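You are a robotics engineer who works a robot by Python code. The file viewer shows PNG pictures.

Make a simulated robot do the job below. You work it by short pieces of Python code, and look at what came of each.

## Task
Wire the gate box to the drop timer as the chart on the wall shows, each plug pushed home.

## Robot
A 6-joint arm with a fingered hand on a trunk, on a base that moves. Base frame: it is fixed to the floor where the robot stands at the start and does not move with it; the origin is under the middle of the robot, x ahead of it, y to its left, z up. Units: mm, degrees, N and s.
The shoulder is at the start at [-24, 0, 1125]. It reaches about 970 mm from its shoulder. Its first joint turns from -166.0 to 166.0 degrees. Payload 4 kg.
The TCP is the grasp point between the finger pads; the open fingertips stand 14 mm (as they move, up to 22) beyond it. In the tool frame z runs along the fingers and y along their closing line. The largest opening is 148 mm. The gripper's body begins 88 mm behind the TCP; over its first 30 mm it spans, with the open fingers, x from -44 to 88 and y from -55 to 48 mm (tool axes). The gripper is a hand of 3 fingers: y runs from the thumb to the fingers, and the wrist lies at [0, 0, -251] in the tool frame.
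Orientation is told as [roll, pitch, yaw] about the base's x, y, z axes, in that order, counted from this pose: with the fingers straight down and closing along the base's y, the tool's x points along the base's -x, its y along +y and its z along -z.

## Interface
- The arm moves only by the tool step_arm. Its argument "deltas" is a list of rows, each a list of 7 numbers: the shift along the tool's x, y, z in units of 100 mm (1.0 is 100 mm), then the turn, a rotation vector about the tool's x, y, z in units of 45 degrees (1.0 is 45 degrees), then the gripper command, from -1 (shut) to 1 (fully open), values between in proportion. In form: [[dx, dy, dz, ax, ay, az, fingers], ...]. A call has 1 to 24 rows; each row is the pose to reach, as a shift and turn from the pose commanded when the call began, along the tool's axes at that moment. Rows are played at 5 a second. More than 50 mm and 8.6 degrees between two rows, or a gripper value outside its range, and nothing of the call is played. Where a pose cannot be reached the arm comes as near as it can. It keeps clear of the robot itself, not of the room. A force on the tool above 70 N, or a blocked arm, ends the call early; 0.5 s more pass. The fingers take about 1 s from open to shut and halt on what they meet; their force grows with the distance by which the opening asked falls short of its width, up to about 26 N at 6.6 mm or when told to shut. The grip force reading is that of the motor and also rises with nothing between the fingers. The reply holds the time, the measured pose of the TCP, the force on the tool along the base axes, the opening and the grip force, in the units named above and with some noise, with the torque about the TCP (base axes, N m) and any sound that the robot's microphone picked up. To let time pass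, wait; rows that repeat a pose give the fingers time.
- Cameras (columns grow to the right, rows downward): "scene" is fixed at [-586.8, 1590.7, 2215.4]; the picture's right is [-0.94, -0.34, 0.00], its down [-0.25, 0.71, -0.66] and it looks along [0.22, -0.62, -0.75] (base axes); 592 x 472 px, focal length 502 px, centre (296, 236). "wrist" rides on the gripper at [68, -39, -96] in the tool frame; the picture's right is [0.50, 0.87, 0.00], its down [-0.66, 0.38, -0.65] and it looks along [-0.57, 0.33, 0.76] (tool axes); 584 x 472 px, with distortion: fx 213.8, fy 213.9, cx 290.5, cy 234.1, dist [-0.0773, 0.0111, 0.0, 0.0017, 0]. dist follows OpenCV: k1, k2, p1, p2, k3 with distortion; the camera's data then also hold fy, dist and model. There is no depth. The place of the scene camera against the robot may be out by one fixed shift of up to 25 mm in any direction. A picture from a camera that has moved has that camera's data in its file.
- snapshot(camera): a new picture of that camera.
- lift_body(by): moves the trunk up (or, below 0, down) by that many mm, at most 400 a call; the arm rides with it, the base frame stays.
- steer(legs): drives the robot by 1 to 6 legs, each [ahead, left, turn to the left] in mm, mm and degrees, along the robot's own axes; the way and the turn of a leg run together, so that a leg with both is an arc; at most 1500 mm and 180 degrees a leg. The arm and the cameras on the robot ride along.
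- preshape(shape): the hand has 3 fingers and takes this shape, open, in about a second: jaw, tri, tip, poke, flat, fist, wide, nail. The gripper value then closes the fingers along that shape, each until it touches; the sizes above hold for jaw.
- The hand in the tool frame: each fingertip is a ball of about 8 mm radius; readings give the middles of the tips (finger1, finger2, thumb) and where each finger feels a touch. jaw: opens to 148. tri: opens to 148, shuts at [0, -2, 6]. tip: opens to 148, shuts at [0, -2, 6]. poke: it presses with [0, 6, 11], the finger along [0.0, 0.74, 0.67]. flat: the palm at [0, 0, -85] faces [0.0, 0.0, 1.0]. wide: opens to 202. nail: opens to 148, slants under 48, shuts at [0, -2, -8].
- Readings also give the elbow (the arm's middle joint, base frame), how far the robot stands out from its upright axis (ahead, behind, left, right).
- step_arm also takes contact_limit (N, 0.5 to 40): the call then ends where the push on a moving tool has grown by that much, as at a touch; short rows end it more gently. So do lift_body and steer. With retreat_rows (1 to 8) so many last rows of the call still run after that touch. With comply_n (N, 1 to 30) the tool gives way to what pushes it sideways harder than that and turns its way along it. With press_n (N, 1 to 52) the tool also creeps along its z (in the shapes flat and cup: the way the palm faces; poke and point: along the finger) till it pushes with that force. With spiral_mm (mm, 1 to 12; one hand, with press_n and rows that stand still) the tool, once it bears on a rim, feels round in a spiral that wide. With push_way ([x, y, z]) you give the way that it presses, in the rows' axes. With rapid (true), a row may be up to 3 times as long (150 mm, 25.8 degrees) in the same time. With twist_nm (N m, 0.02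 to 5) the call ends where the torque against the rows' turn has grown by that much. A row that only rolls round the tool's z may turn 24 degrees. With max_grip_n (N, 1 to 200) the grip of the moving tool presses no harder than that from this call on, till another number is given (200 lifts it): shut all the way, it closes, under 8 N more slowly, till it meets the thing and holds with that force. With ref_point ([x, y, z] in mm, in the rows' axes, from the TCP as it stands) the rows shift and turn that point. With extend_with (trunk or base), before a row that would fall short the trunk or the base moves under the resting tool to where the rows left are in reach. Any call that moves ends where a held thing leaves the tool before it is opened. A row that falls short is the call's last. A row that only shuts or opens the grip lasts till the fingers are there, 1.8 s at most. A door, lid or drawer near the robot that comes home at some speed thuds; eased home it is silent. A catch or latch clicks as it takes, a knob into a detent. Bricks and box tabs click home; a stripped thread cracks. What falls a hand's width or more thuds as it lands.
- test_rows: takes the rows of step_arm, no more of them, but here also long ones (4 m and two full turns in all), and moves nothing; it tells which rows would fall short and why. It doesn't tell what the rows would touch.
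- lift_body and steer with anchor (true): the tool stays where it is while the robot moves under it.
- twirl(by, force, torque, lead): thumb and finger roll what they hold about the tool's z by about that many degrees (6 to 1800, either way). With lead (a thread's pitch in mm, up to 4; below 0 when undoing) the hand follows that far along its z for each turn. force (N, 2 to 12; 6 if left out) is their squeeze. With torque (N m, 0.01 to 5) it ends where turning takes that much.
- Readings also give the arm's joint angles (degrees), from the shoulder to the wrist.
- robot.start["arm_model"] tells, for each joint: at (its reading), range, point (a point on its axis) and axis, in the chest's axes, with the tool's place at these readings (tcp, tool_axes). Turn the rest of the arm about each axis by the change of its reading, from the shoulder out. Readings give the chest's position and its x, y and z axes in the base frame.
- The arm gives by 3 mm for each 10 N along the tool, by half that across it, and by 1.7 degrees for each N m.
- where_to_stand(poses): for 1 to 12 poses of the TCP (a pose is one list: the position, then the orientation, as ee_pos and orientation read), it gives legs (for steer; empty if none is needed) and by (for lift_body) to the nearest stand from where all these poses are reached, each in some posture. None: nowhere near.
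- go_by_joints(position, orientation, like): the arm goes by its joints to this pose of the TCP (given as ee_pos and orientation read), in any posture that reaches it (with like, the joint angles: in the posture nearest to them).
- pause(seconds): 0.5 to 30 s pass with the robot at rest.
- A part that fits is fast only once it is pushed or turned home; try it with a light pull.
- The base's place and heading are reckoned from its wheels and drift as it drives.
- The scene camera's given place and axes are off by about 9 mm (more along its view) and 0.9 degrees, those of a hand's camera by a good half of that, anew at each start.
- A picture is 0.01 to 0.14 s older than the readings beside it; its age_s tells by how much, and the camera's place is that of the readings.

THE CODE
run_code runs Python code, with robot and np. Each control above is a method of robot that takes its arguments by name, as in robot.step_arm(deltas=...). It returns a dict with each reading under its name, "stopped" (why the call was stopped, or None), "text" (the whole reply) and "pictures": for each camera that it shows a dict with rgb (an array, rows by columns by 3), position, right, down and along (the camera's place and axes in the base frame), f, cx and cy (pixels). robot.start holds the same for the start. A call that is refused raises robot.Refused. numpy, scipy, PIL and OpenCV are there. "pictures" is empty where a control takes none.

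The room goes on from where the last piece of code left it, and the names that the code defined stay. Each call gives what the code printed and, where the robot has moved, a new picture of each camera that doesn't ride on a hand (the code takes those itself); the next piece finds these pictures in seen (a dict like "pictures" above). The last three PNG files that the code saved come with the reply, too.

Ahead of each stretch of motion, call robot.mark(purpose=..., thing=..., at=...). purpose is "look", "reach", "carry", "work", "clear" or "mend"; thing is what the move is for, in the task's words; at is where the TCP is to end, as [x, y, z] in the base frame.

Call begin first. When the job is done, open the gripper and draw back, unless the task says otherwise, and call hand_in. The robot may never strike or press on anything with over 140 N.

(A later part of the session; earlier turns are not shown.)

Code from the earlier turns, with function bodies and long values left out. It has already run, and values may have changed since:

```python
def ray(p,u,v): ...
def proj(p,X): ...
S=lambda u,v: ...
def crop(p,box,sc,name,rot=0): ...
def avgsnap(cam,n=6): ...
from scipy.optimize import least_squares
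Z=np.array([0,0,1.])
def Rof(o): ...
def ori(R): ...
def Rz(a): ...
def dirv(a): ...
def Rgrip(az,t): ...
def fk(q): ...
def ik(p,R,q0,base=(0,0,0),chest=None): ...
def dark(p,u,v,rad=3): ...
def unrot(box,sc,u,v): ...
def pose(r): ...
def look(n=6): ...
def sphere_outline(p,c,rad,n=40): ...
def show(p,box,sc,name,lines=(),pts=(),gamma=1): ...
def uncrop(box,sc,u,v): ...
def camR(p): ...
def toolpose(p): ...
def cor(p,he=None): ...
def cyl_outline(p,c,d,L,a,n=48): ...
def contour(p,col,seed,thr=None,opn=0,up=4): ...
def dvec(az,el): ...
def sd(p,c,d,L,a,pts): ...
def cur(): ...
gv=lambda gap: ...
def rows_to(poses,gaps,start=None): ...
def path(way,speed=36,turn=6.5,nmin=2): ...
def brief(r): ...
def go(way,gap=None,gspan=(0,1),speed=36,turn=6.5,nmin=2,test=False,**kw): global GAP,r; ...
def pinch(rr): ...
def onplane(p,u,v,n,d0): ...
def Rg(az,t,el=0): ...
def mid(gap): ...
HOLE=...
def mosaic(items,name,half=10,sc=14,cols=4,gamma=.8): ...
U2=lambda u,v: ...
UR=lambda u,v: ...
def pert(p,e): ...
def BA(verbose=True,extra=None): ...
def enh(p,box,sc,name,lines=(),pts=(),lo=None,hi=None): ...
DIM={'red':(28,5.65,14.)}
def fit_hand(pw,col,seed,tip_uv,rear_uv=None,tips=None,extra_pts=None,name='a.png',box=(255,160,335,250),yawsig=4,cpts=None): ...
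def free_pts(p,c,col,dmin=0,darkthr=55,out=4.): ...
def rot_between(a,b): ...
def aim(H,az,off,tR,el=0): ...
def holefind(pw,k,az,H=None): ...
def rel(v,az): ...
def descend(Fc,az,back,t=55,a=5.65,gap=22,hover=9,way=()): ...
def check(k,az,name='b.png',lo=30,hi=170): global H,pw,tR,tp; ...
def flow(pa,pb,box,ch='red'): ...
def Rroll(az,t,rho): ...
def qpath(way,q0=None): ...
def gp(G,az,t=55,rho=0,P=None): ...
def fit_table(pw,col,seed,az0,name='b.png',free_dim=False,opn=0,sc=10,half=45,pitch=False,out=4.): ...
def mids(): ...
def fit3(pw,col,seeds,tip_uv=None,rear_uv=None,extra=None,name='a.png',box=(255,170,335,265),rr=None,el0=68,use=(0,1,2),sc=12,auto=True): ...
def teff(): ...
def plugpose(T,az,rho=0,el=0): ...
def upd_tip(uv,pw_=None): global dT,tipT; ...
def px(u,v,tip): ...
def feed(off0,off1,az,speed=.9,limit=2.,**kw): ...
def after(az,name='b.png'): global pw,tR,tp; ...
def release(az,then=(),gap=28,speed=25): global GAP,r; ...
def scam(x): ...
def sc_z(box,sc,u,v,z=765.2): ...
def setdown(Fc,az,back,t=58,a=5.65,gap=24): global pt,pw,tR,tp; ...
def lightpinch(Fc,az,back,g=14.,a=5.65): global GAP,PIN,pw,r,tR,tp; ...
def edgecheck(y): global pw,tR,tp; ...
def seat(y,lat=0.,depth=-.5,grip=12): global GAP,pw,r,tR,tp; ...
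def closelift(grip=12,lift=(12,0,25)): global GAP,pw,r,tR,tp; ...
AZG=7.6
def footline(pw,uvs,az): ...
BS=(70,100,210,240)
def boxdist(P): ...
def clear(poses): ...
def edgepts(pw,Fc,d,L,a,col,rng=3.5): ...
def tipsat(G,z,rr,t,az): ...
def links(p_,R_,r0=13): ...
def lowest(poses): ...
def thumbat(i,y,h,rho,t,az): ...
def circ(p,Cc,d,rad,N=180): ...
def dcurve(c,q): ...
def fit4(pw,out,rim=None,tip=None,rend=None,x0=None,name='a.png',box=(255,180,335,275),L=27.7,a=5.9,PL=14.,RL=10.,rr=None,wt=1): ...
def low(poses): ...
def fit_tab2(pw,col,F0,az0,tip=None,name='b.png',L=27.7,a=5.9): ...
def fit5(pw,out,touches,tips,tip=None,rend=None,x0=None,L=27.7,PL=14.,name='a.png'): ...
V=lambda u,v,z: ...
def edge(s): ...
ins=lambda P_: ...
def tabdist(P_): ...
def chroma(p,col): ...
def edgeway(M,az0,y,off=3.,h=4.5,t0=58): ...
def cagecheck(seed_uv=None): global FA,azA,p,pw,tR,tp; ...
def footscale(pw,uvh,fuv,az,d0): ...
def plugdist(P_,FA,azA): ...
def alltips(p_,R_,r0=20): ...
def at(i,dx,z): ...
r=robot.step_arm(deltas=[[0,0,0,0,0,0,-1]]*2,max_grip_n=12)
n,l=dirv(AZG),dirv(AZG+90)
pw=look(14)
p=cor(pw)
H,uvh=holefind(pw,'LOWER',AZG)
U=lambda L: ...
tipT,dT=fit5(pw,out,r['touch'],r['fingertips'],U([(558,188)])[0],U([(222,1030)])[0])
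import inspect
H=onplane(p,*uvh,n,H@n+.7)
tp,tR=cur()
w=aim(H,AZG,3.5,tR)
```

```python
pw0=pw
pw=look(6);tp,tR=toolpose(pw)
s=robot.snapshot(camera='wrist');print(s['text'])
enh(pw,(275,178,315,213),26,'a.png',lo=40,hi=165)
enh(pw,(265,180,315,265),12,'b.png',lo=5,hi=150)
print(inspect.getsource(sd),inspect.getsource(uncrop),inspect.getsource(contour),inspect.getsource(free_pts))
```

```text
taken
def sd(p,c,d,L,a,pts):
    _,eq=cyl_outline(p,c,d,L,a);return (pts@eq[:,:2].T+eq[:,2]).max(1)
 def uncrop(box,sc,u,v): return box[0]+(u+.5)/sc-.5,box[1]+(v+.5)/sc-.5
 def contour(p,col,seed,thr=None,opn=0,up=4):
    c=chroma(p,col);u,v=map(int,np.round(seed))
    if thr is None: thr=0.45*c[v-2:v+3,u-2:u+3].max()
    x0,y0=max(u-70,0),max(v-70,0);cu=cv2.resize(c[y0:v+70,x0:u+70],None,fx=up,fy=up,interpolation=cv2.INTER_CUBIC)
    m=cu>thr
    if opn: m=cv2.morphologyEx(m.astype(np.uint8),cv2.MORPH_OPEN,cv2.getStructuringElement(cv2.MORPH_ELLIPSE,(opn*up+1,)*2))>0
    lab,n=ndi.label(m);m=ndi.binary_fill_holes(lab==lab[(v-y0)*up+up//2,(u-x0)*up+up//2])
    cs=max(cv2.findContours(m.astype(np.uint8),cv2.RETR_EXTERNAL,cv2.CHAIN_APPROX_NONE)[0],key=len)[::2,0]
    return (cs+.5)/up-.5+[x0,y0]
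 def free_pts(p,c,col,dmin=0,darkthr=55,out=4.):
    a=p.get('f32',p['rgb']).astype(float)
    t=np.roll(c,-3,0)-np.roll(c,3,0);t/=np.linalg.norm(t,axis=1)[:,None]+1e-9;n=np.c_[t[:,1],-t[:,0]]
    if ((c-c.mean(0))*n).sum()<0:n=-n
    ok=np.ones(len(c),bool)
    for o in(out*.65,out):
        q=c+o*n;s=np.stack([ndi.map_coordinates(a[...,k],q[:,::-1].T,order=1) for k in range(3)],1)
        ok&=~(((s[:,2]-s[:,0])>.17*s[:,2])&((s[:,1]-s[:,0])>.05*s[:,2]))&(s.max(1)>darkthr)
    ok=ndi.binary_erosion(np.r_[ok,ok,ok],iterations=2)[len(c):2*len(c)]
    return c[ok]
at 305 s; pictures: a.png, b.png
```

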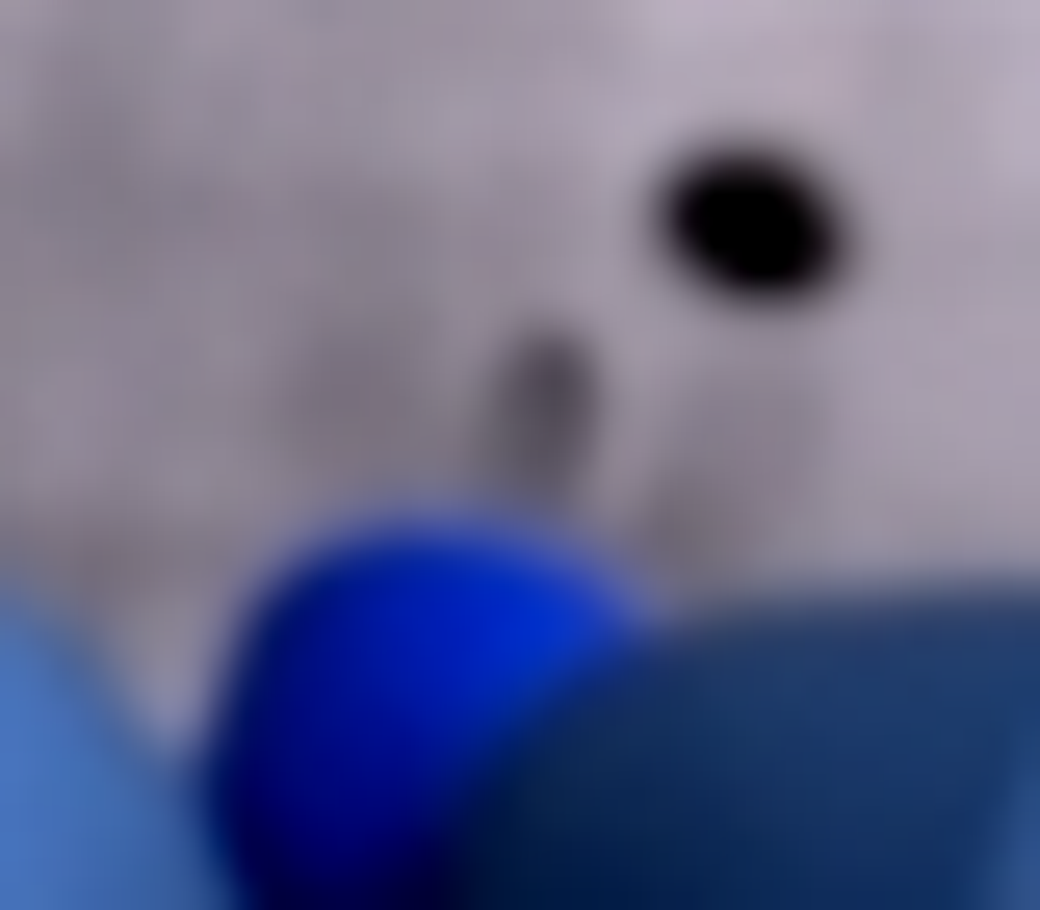

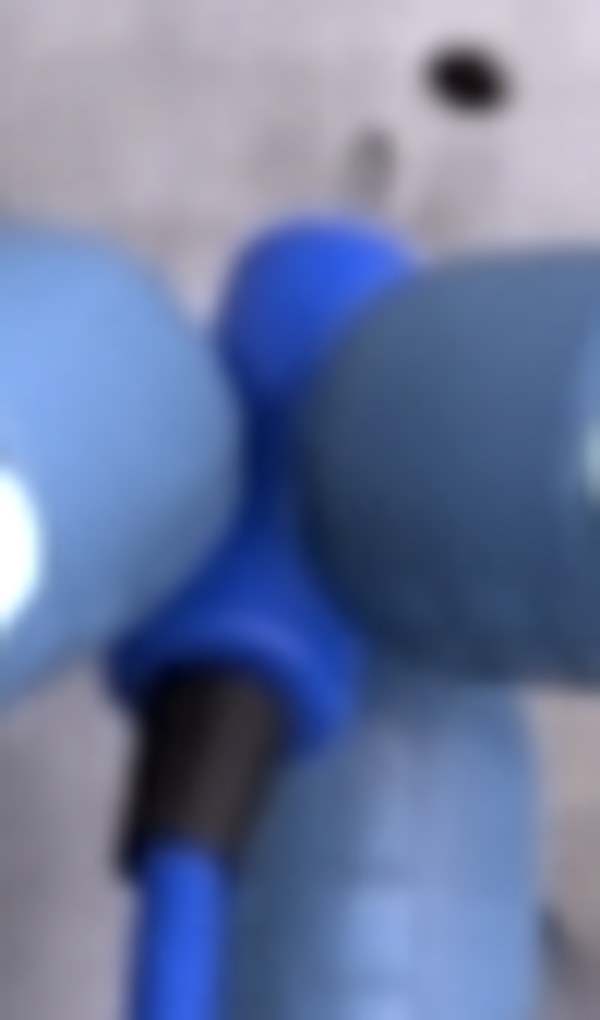

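```python
A_=[uncrop((275,178),26,*q) for q in [(210,770),(232,670),(262,595),(320,535),(380,510),(440,503),(510,520),(580,555),(635,605)]]
B_=[uncrop((265,180),12,*q) for q in [(108,660),(118,700),(362,670),(355,710),(325,750)]]
out=np.array(A_+B_)
tipuv=np.array(uncrop((275,178),26,553,362));rend=np.array(uncrop((265,180),12,181,862))
tN,dN=fit5(pw,out,r['touch'],r['fingertips'],tip=tipuv,rend=rend,x0=[3,1,25,.28,.1])
print(tN,dN,tipT,dT)
d=tR@dN;print('az el',np.degrees(np.arctan2(d[1],d[0])),np.degrees(np.arcsin(d[2])))
p=cor(pw);Hn,uvh=holefind(pw,'LOWER',AZG);print(Hn,uvh,rel(tp+tR@tN-Hn,AZG))
show(pw,(150,60,400,260),4,'b.png',gamma=1)
```

```text
x [ 2.69  0.25 26.07  0.28  0.07  5.84  6.09  0.13] sig [0.34 0.23 0.48 0.02 0.01 0.41 0.33 0.15] res [-1.2 -0.2 -0.5  0.3  0.9  1.2  0.4 -0.5 -1.4  0.6  0.3  0.1  0.6 -0.4  0.6 -0.6  0.4 -0.6  0.3 -0.1 -0.2  0.5  0.6 -0.5 -0.1  0.4  0.3]
[ 6.49  1.25 39.51] [0.27 0.07 0.96] [ 9.42  3.75 38.25] [0.34 0.14 0.93]
az el 9.661820973625089 -5.410677546549525
[614.29 462.01 796.27] [303.42 186.3 ] [-5.41  1.88 -3.17]
at 305 s; pictures: a.png, b.png
```

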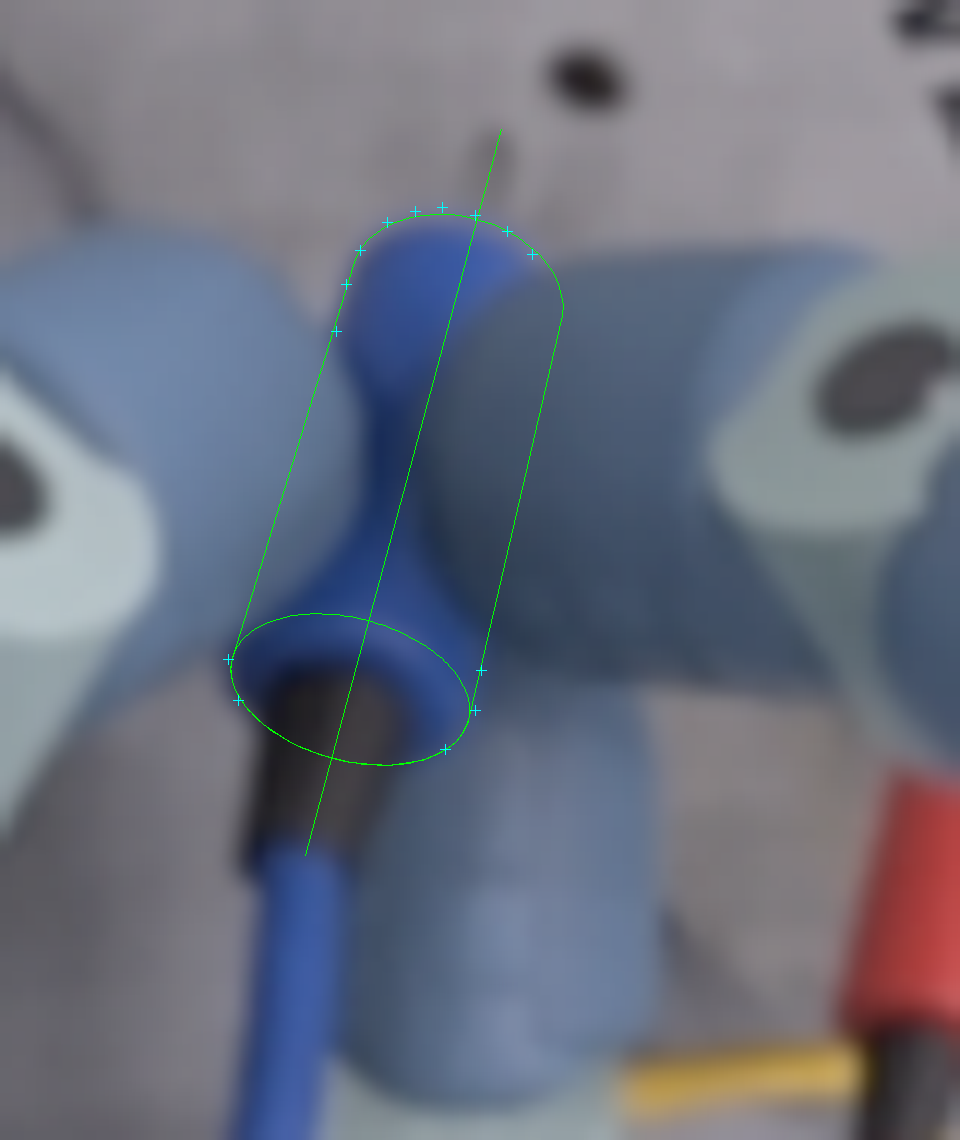

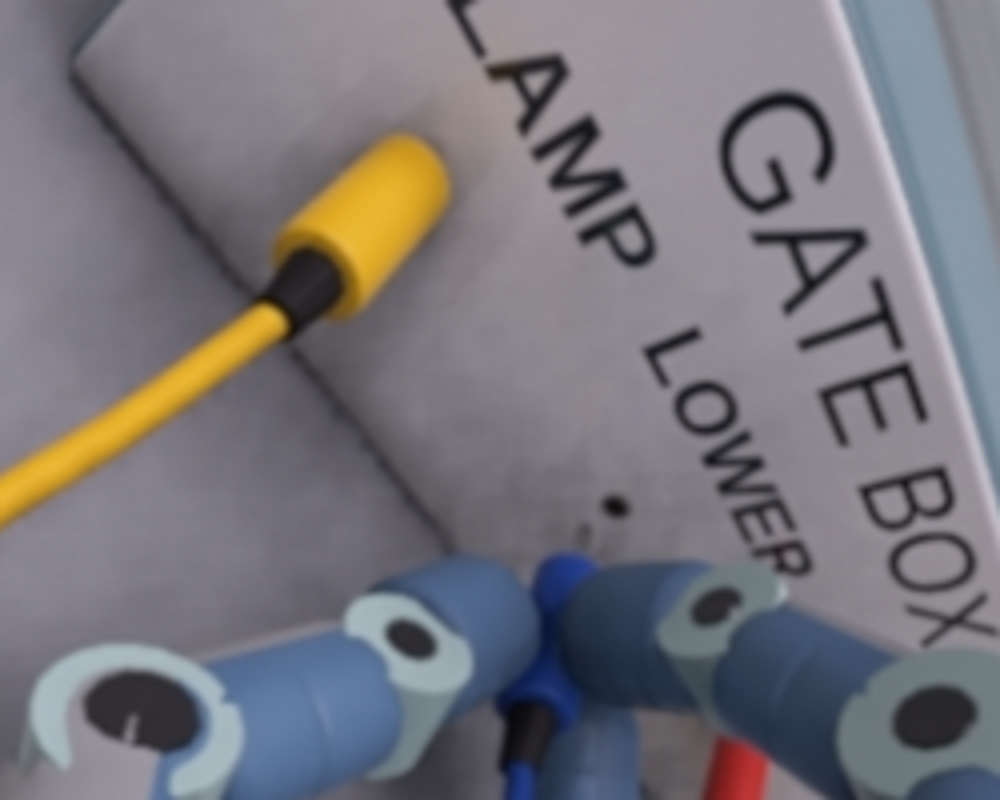

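```python
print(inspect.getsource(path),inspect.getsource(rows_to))
fuv=[uncrop((150,60),4,*q) for q in [(110,115),(170,188),(225,255),(310,375),(370,452),(420,515)]]
footscale(pw,uvh,fuv,AZG,Hn@n)
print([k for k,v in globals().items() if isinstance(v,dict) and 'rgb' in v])
o,d=ray(p,*uvh);print(rel(d/(d@n),AZG))
```

```text
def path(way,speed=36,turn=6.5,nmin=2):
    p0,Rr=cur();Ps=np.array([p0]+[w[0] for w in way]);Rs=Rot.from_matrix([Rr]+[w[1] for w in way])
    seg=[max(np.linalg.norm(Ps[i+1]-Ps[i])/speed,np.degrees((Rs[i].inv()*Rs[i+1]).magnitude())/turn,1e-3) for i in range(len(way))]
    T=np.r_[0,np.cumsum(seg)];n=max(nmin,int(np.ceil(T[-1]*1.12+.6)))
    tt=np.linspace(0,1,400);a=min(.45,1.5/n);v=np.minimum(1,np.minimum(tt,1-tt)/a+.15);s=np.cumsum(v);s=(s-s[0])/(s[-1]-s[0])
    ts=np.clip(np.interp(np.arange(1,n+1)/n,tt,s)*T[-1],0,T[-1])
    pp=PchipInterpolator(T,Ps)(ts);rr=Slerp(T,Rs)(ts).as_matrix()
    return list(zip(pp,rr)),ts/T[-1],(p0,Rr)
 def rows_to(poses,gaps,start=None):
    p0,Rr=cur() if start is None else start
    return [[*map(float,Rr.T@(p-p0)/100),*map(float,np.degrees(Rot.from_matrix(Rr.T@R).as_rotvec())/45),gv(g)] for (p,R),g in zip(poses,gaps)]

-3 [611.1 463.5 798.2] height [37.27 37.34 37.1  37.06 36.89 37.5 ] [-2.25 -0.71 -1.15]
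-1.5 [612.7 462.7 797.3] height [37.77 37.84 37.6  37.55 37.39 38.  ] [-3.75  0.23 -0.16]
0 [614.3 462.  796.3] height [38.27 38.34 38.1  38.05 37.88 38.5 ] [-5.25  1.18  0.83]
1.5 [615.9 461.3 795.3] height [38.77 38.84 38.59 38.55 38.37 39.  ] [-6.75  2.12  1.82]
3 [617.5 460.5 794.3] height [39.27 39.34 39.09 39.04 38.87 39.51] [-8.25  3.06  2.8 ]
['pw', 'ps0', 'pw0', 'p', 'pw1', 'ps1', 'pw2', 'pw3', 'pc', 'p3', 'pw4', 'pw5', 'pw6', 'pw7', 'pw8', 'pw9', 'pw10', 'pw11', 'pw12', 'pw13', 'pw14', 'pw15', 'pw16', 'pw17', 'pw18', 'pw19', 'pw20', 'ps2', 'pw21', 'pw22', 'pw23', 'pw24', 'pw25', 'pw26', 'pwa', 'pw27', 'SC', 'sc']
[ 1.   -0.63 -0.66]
at 305 s; pictures: none, as the robot has not moved
```

```python
H=onplane(p,*uvh,n,Hn@n-1.4);HOLE['LOWER']=H.copy()
cre=tN-tipT;cre-=dN*(cre@dN);cre/=np.linalg.norm(cre)
tipT=tN+.45*cre;dT=dN+cre*.45/36;dT/=np.linalg.norm(dT)
print('tip-hole',rel(tp+tR@tipT-H,AZG))
ws=[aim(H,AZG,o,tR) for o in(3.0,1.5,-7)]
robot.mark(purpose='work',thing='blue plug into LOWER',at=[float(x) for x in ws[-1][0]])
go(ws,speed=1.3,turn=2,contact_limit=3)
pw=look(4);tp,tR=toolpose(pw);p=cor(pw);T=tp+tR@tipT;print('tip-hole',rel(T-H,AZG))
enh(pw,(265,170,325,260),12,'b.png',lo=15,hi=175,pts=[proj(p,H)[0],proj(p,T)[0]])
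```

```text
tip-hole [-4.05  1.07 -4.53]
time: 309.3 | ee_pos: [579.0, 458.4, 804.8] | orientation: [61.6, 57.2, -111.3] | contact_force: [-1.1, -0.7, 0.1] | moment: [-0.02, 0.0, -0.01] | finger_gap: 12.3 | finger_force: 12.2 | fingertips: [[6.3, 3.3, 2.2], [-8.3, 7.9, 4.9], [0.3, -12.3, 4.9]] | touch: [[2.5, 1.2, 4.9], [-6.7, 4.2, 5.4], [-1.7, -7.2, 4.8]] | joint angles: [-20.3, 63.2, 0.0, 118.6, 26.3, -84.2, 62.1] | joints allow a turn about the tool's z of: [110.0, -230.0] | stopped in row 13: the force on the tool changed by as much as was asked; the commanded pose now lies on the row's line, as far along as the tool got
tip-hole [6.06 0.83 0.51]
at 309 s; pictures: scene, b.png
```

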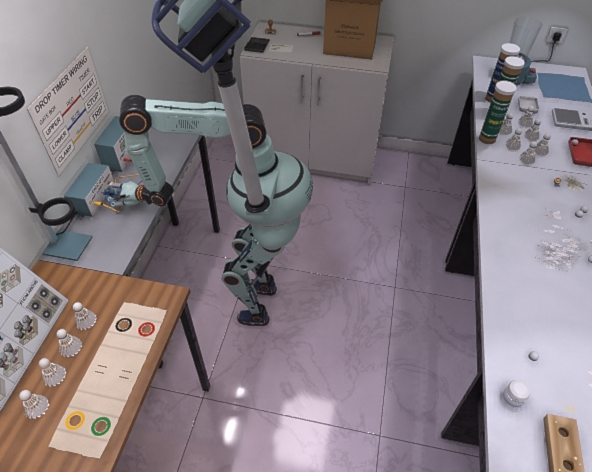

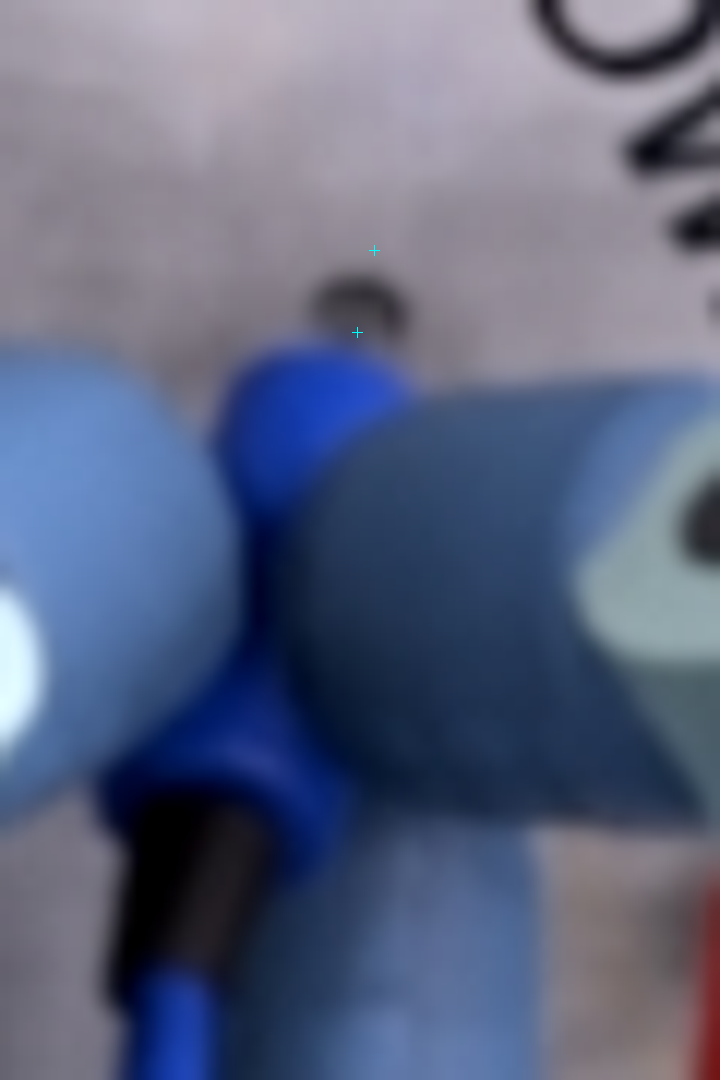

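```python
tp,tR=cur(); fw=list(map(float,tR.T@n))
robot.mark(purpose='work',thing='press blue plug home in LOWER',at=[float(x) for x in tp+9.5*n])
r=robot.step_arm(deltas=[[0,0,0,0,0,0,-1]]*13,press_n=17,push_way=fw,max_grip_n=22); brief(r); after(AZG)
```

```text
time: 312.4 | ee_pos: [600.5, 463.1, 805.3] | orientation: [61.8, 57.1, -111.1] | contact_force: [-11.1, 1.3, 3.1] | mean force: [-8.18, -0.63, 3.45] | moment: [0.05, 0.0, 0.08] | finger_gap: 5.6 | finger_force: 0.0 | fingertips: [[7.2, -4.3, 1.1], [6.4, 7.9, 2.8], [-0.3, -10.1, 3.9]] | joint angles: [-19.3, 63.1, 0.0, 115.3, 25.6, -81.1, 60.5] | joints allow a turn about the tool's z of: [110.0, -230.0]
tip-hole [26.91  1.35  3.48]
at 312 s; pictures: scene, b.png
```

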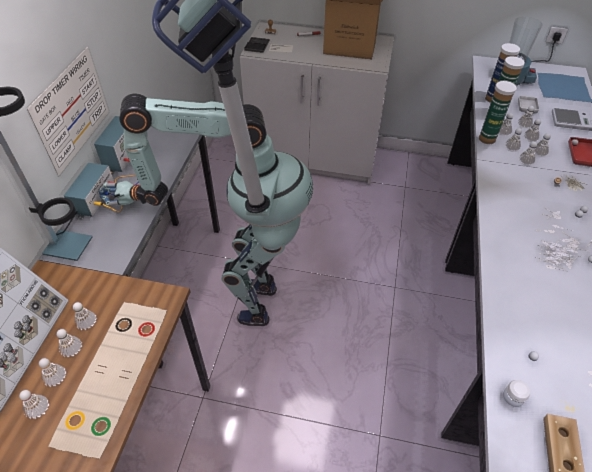

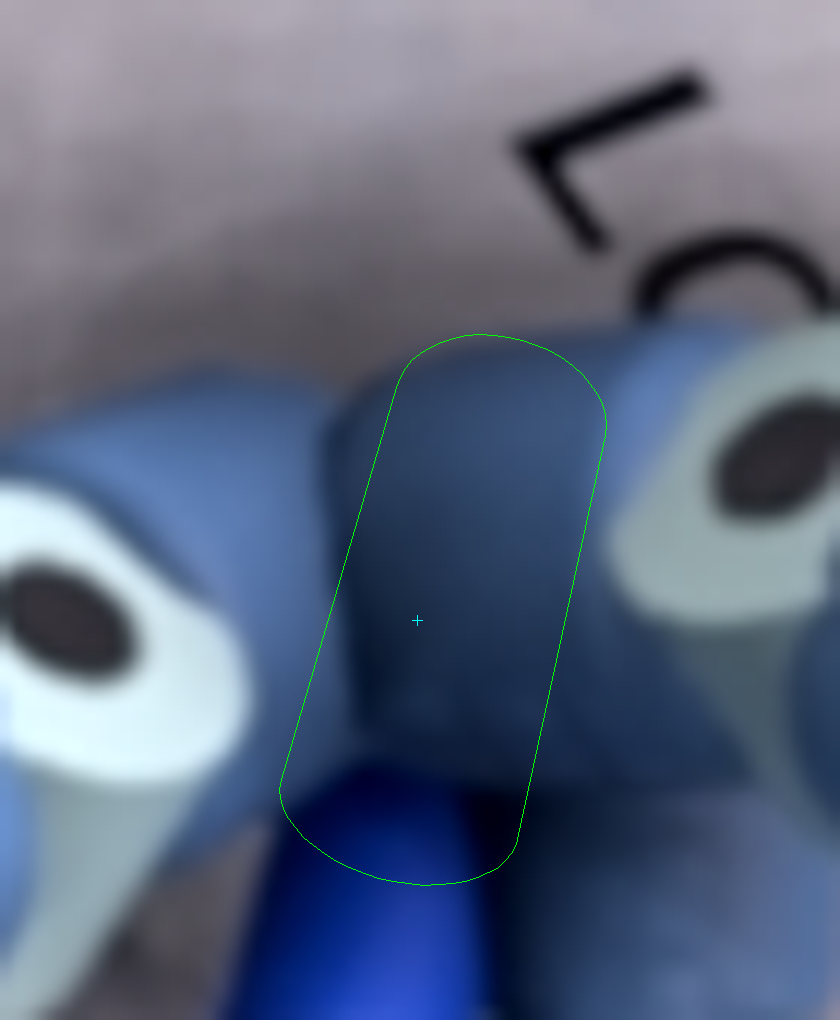

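```python
print(r['text'])
show(pw,(0,0,584,472),2,'a.png',gamma=.8)
enh(pw,(240,180,340,300),9,'b.png',lo=5,hi=170,pts=[proj(cor(pw),H)[0]],lines=[cyl_outline(cor(pw),H-(13.85+9)*n,n,27.7,5.9)[0]])
sc=avgsnap('scene');crop(sc,BS,7,'c.png')
print(rel(tp-H,AZG),[rel(tp+tR@np.array(t)-H,AZG) for t in r['fingertips']])
```

```text
time: 312.4
ee_pos: [600.5, 463.1, 805.3]
orientation: [61.8, 57.1, -111.1]
contact_force: [-11.1, 1.3, 3.1]
mean force: [-8.18, -0.63, 3.45]
moment: [0.05, 0.0, 0.08]
finger_gap: 5.6
finger_force: 0.0
shape: tip
fingertips: [[7.2, -4.3, 1.1], [6.4, 7.9, 2.8], [-0.3, -10.1, 3.9]]
joint angles: [-19.3, 63.1, 0.0, 115.3, 25.6, -81.1, 60.5]
elbow: [364.3, 434.0, 1215.8]
joints allow a turn about the tool's z of: [110.0, -230.0]
trunk travel left (down, up): [-275.0, 42.0]
robot x, y, heading: [63.6, 265.8, 9.6]
stands out: [578.0, 279.0, 348.0, 260.0]
chest position: [10.1, 257.2, 1129.3]
chest axes: [[0.9776, 0.1647, -0.1312], [-0.1662, 0.9861, -0.0003], [0.1293, 0.0221, 0.9914]]
[-12.94   2.19   7.98] [array([-10.27,   9.29,  11.71]), array([-8.11, -1.91, 16.41]), array([-9.86, 10.62,  1.92])]
at 312 s; pictures: a.png, b.png, c.png
```

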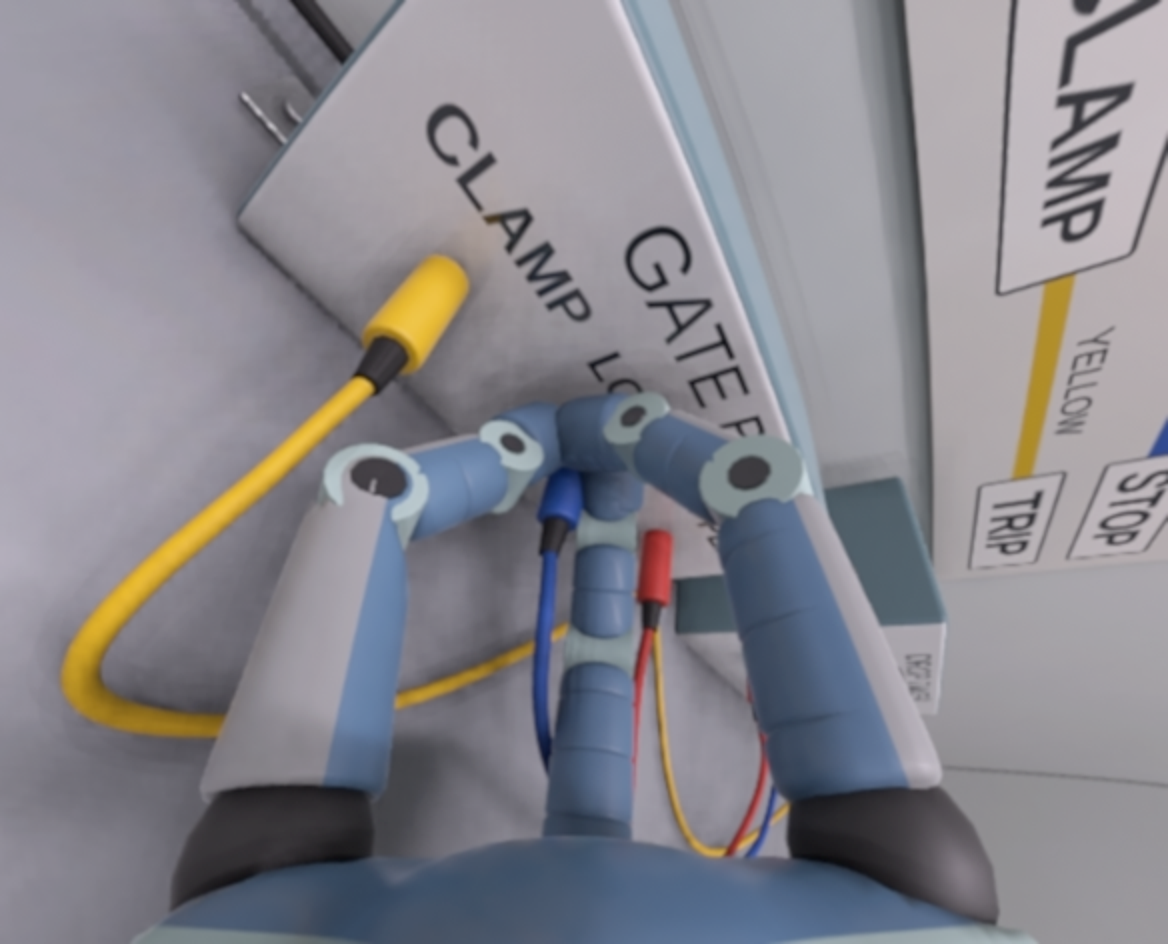

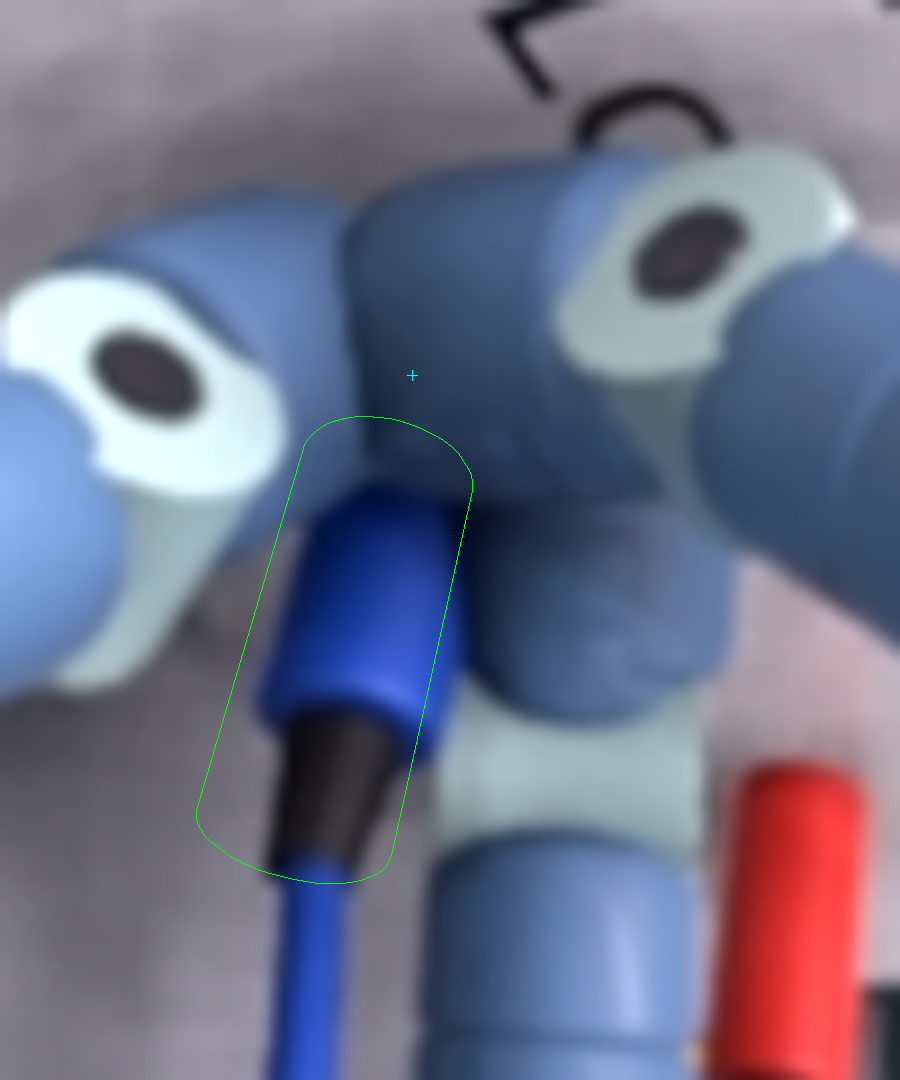

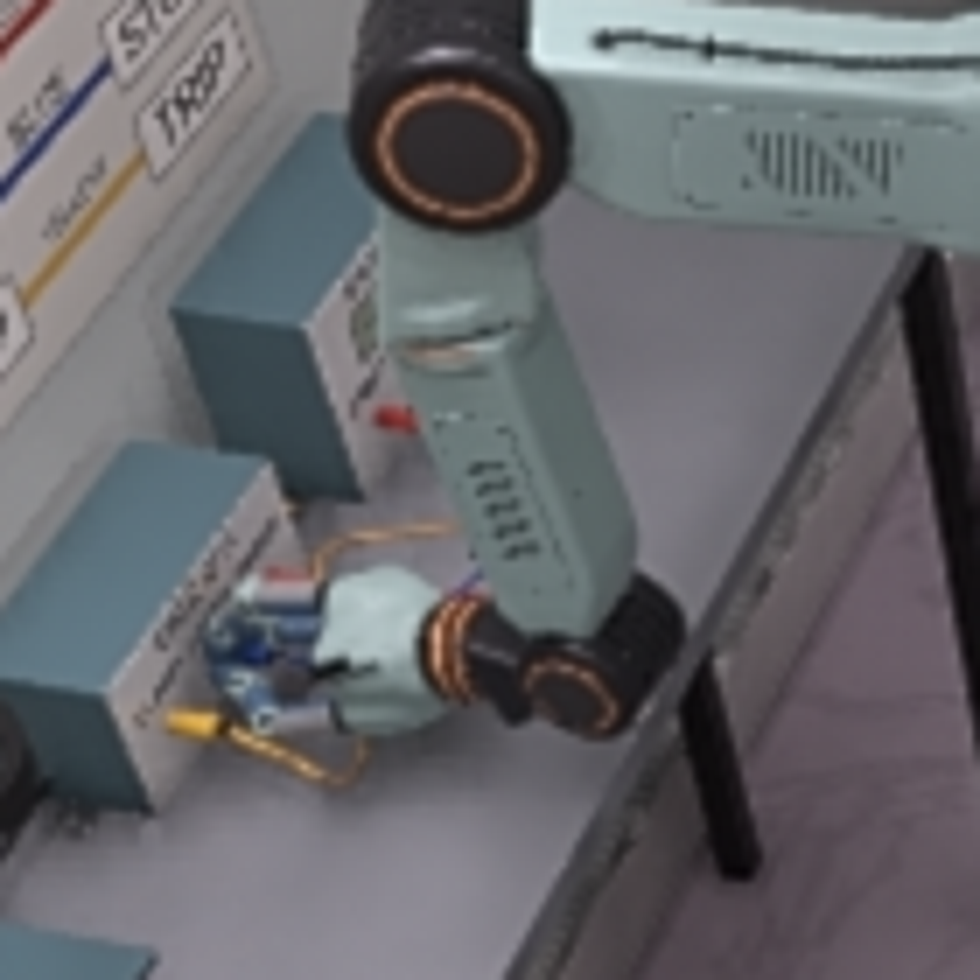

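```python
p=cor(pw);tp,tR=toolpose(pw)
outb=np.array([uncrop((240,180),9,*q) for q in [(300,545),(280,615),(260,690),(265,722),(464,640),(447,715),(433,755)]])
rendb=np.array(uncrop((240,180),9,315,872))
A0=tp+tR@tipT   # point on the old plug axis
def f(x):
    Rr=A0+x[0]*n+x[1]*l+x[2]*Z
    return np.r_[sd(p,Rr+13.85*n,n,27.7,5.9,outb)/.4,(proj(p,Rr-9.6*n)[0]-rendb)/.8,x[1]/.8,x[2]/.8]
s=least_squares(f,[-55,0,0]);print(s.x,s.fun.round(1));Rr=A0+s.x[0]*n+s.x[1]*l+s.x[2]*Z
print('rear rel H',rel(Rr-H,AZG),'TCP rel rear',rel(tp-Rr,AZG))
# yellow plug, which is home
cy=contour(pw,'yellow',(208,158),opn=7)
def fy(x): return sd(p,x-13.85*n,n,27.7,5.9,cy)/.4
sy=least_squares(fy,HOLE['CLAMP'],loss='soft_l1');print('yellow front rel H',rel(sy.x-H,AZG))
show(pw,(160,110,360,320),5,'b.png',[cyl_outline(p,Rr+13.85*n,n,27.7,5.9)[0],cyl_outline(p,sy.x-13.85*n,n,27.7,5.9)[0]],pts=[*outb,*cy[::6]],gamma=.8)
```

```text
[-56.56  -0.44  -0.5 ] [-0.6 -0.6 -1.  -0.4 -0.9 -1.2 -0.7  0.  -1.5 -0.6 -0.6]
rear rel H [-29.65   0.9    2.98] TCP rel rear [16.71  1.28  5.  ]
yellow front rel H [11.43 57.99 -4.61]
at 312 s; pictures: b.png
```

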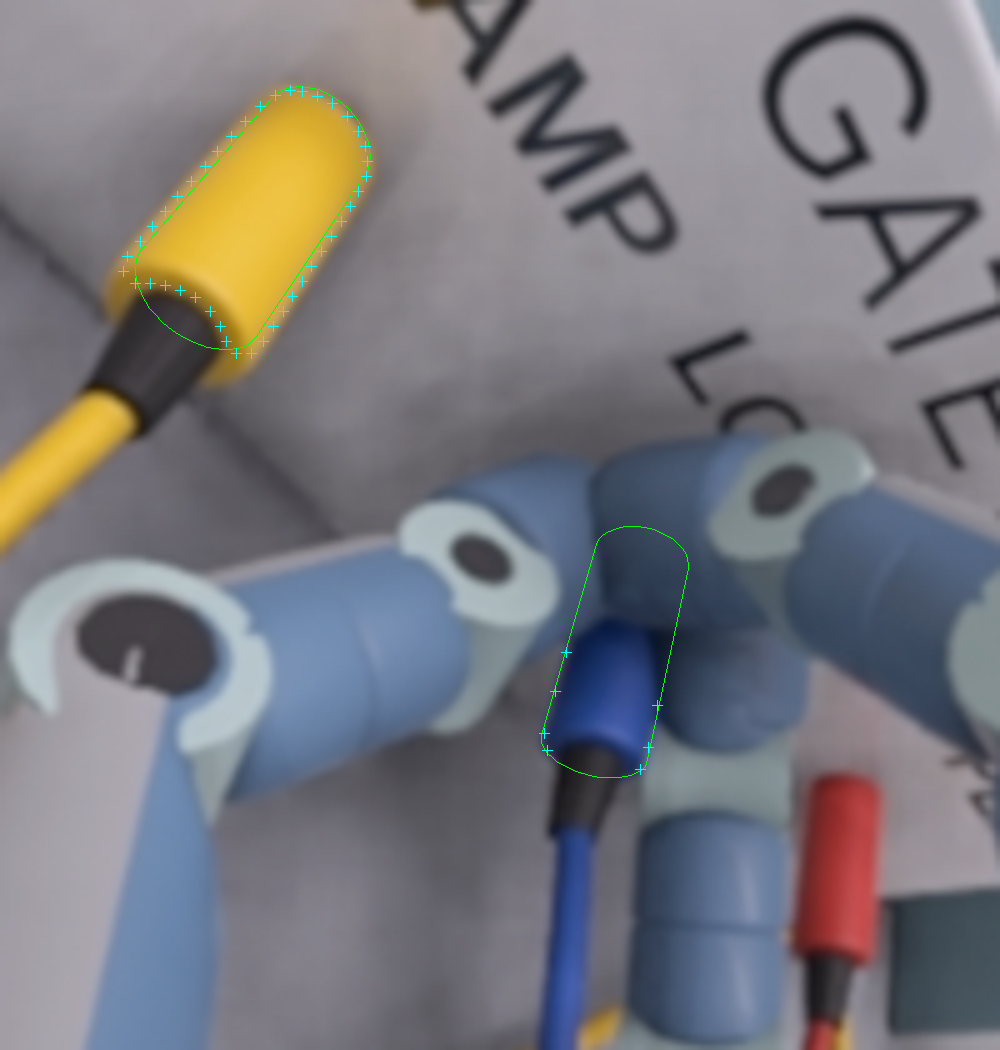

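```python
Ct=np.array([0,0,5.])
tp,tR=cur()
goal=Rr+11*n-tR@Ct
print('shift',rel(goal-tp,AZG))
robot.mark(purpose='mend',thing='grip the blue plug in LOWER again',at=[float(x) for x in goal])
comp=-3*n+.4*Z
GAP=4
d_n=(goal-tp)@n
go([(tp+comp-4*n,tR),(tp+comp+d_n*.9*n,tR),(goal+comp,tR)],gap=24,gspan=(.2,.72),speed=3)
pw=look(8);tp,tR=toolpose(pw);p=cor(pw)
show(pw,(160,100,380,300),5,'b.png',[cyl_outline(p,Rr+13.85*n,n,27.7,5.9)[0]],gamma=.8)
enh(pw,(260,180,330,270),12,'a.png',lo=10,hi=170)
```

```text
shift [-10.53  -0.92  -3.72]
time: 314.3 | ee_pos: [591.9, 459.7, 800.1] | orientation: [61.7, 57.3, -111.2] | contact_force: [0.8, 0.2, 0.2] | moment: [-0.01, -0.02, 0.02] | finger_gap: 26.1 | finger_force: 0.0 | fingertips: [[18.1, 9.8, 5.8], [-21.3, 10.4, 5.9], [-0.3, -19.8, 5.1]] | joint angles: [-19.5, 63.7, 0.0, 116.4, 25.8, -82.7, 61.3] | joints allow a turn about the tool's z of: [110.0, -230.0]
at 314 s; pictures: scene, b.png, a.png
```

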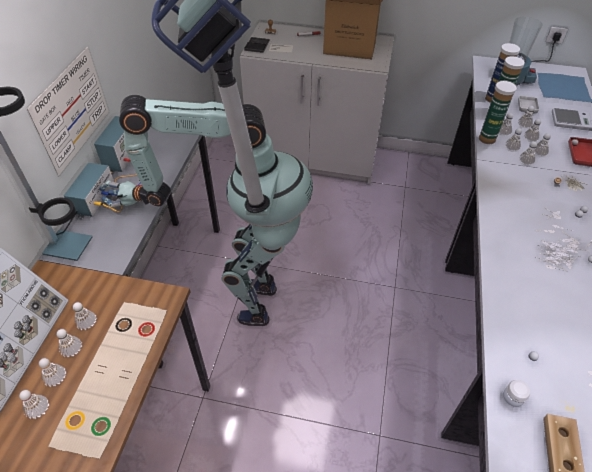

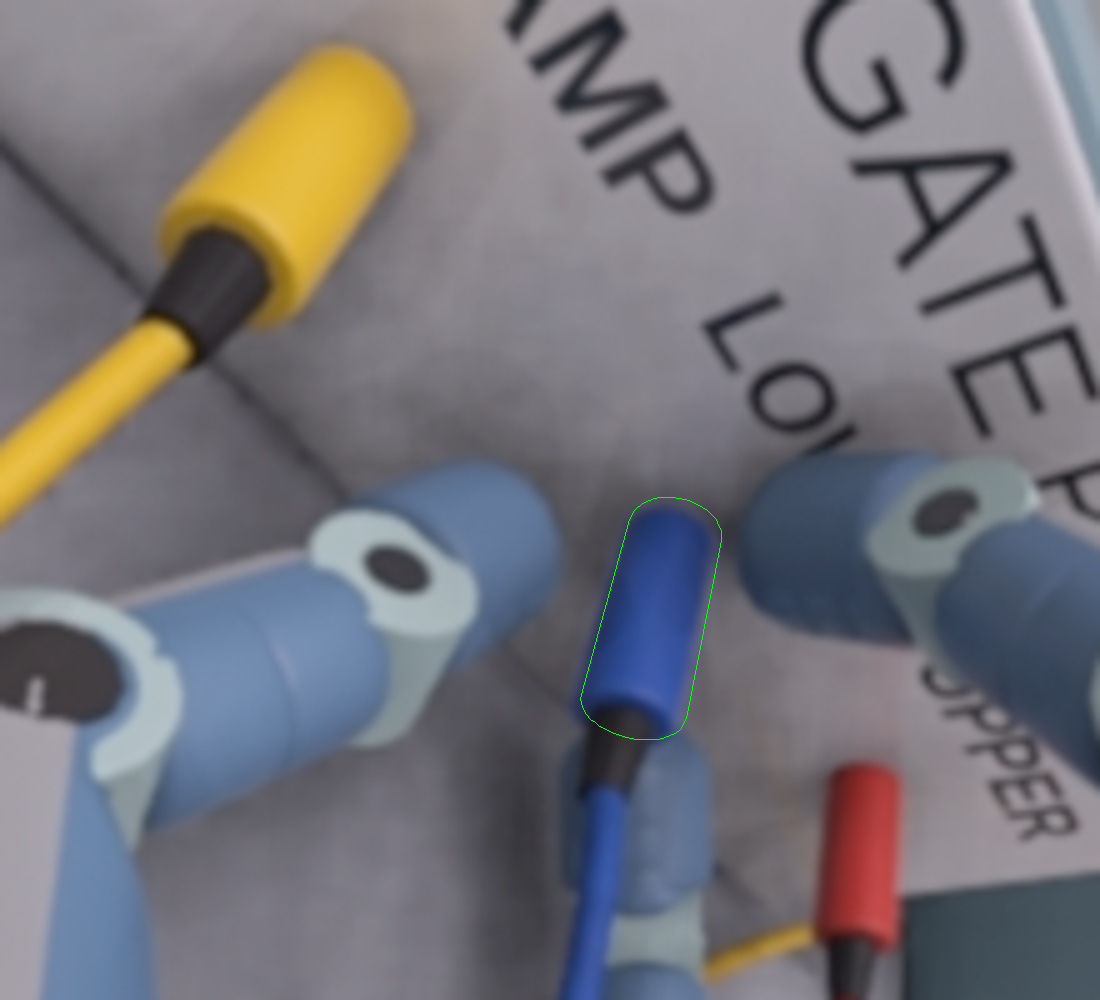

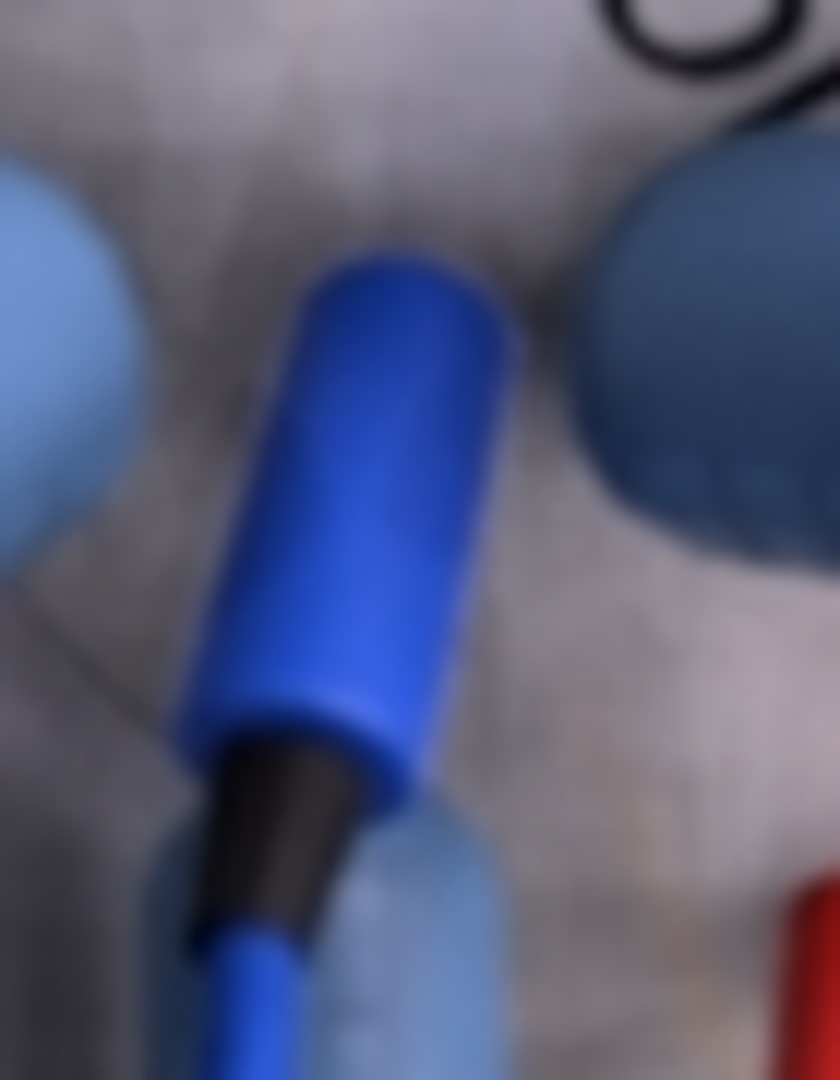

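```python
ob=np.array([uncrop((260,180),12,*q) for q in [(170,740),(200,640),(235,520),(270,405),(300,305),(335,265),(385,250),(440,258),(490,292),(522,345),(502,450),(478,560),(455,680),(430,775),(400,812),(192,778)]])
re_=np.array(uncrop((260,180),12,250,945))
def fb(x): return np.r_[(sd(p,x[:3]-13.85*n,n,27.7,5.9,ob)-x[3])/.35,x[3]/.3]
sb=least_squares(fb,np.r_[H,0],loss='soft_l1');Fb=sb.x[:3];print('blue front rel H',rel(Fb-H,AZG),sb.x[3],np.sqrt(np.diag(np.linalg.inv(sb.jac.T@sb.jac))))
oy=np.array([uncrop((160,100),5,*q) for q in [(160,228),(185,185),(230,135),(290,65),(320,46),(355,47),(395,75),(413,115),(405,152),(360,220),(310,295),(285,321),(262,326)]])
def fy(x): return np.r_[(sd(p,x[:3]-13.85*n,n,27.7,5.9,oy)-x[3])/.35,x[3]/.3]
sy=least_squares(fy,np.r_[HOLE['CLAMP'],0],loss='soft_l1');Fy=sy.x[:3];print('yellow front rel H',rel(Fy-H,AZG),sy.x[3],np.sqrt(np.diag(np.linalg.inv(sy.jac.T@sy.jac))))
C=tp+tR@Ct;print('cage centre rel blue front',rel(C-Fb,AZG))
o,d=ray(p,*proj(p,Fb)[0]);print('ray',rel(d/(d@n),AZG))
for k in(-2,0,2):
    X=Fb+k*d/(d@n);print(k,'cage rel',rel(C-X,AZG),'front rel yellow',rel(X-Fy,AZG))
print('prev model',rel(C-(Rr+27.7*n),AZG))
show(pw,(160,100,380,300),5,'b.png',[cyl_outline(p,Fb-13.85*n,n,27.7,5.9)[0],cyl_outline(p,Fy-13.85*n,n,27.7,5.9)[0]],pts=[proj(p,C)[0]],gamma=.8)
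```

```text
blue front rel H [-2.61  0.62  2.01] 0.12316872013042836 [1.38 0.9  0.96 0.22]
yellow front rel H [ 2.71 59.71  0.07] 0.9861216840015682 [1.78 0.08 1.36 0.45]
cage centre rel blue front [-14.95  -1.3    0.09]
ray [ 1.   -0.77 -0.68]
-2 cage rel [-12.95  -2.85  -1.27] front rel yellow [ -7.32 -57.54   3.3 ]
0 cage rel [-14.95  -1.3    0.09] front rel yellow [ -5.32 -59.09   1.94]
2 cage rel [-16.95   0.24   1.45] front rel yellow [ -3.32 -60.63   0.58]
prev model [-15.61  -1.59  -0.89]
at 314 s; pictures: b.png
```

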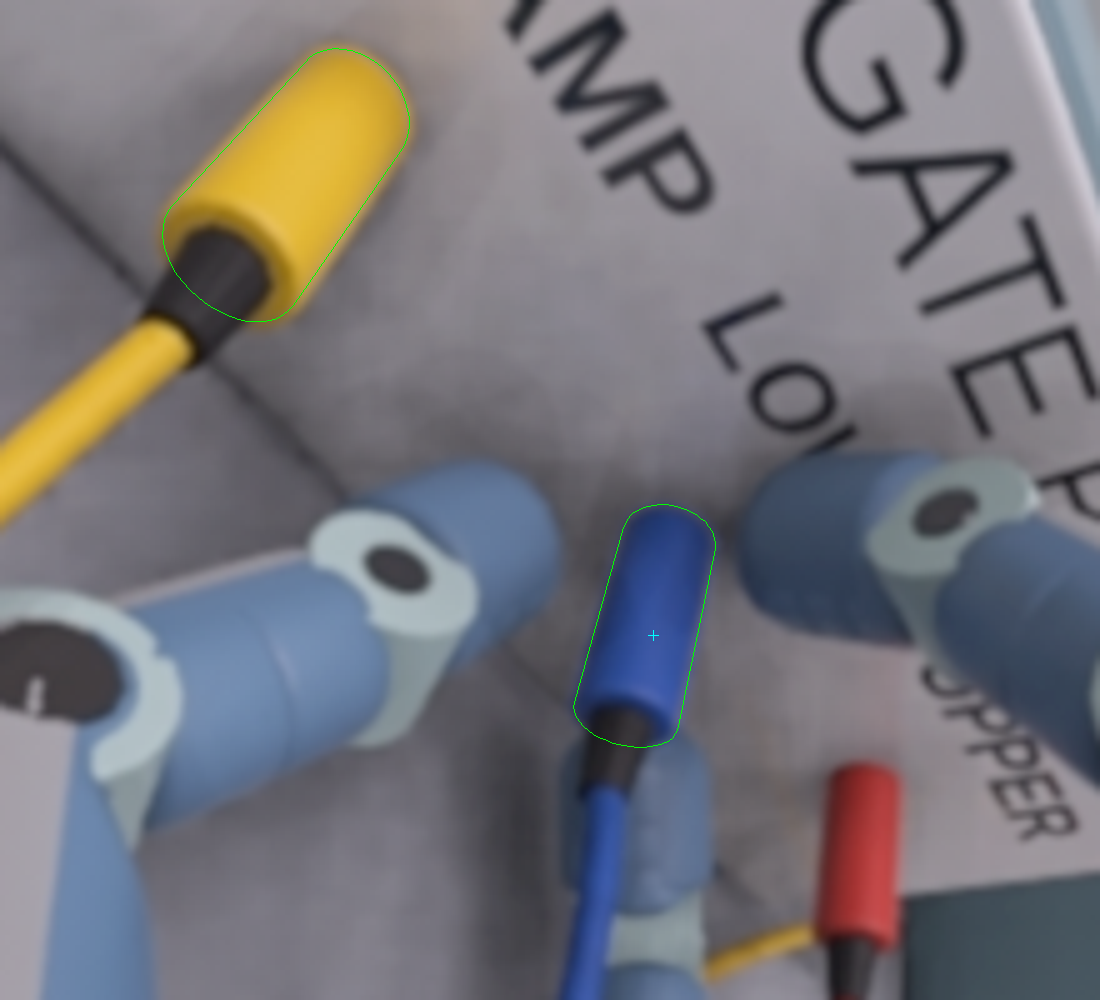

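```python
tp,tR=cur()
dd=tR.T@(0.8*l-1.5*n+.2*Z)/100
robot.mark(purpose='mend',thing='grip the blue plug in LOWER again',at=[float(x) for x in tp+0.8*l-1.5*n])
r=robot.step_arm(deltas=[[*map(float,dd),0,0,0,gv(19)],[*map(float,dd),0,0,0,-1]],max_grip_n=12);GAP=0;brief(r)
pw=look(6);enh(pw,(260,180,330,270),12,'a.png',lo=10,hi=170)
```

```text
time: 315.6 | ee_pos: [590.3, 460.9, 800.5] | orientation: [61.7, 57.3, -111.1] | contact_force: [-0.5, -0.5, 0.8] | moment: [-0.05, -0.04, 0.02] | finger_gap: 7.5 | finger_force: 8.5 | fingertips: [[11.0, 5.5, 6.0], [-11.2, 6.8, 6.5], [-0.4, -12.0, 6.2]] | touch: [[5.6, 3.6, 5.9], [-6.3, 3.0, 4.6], [-0.2, -6.3, 6.0]] | joint angles: [-19.8, 63.7, 0.0, 116.6, 26.0, -83.0, 61.4] | joints allow a turn about the tool's z of: [110.0, -230.0]
at 316 s; pictures: scene, a.png
```

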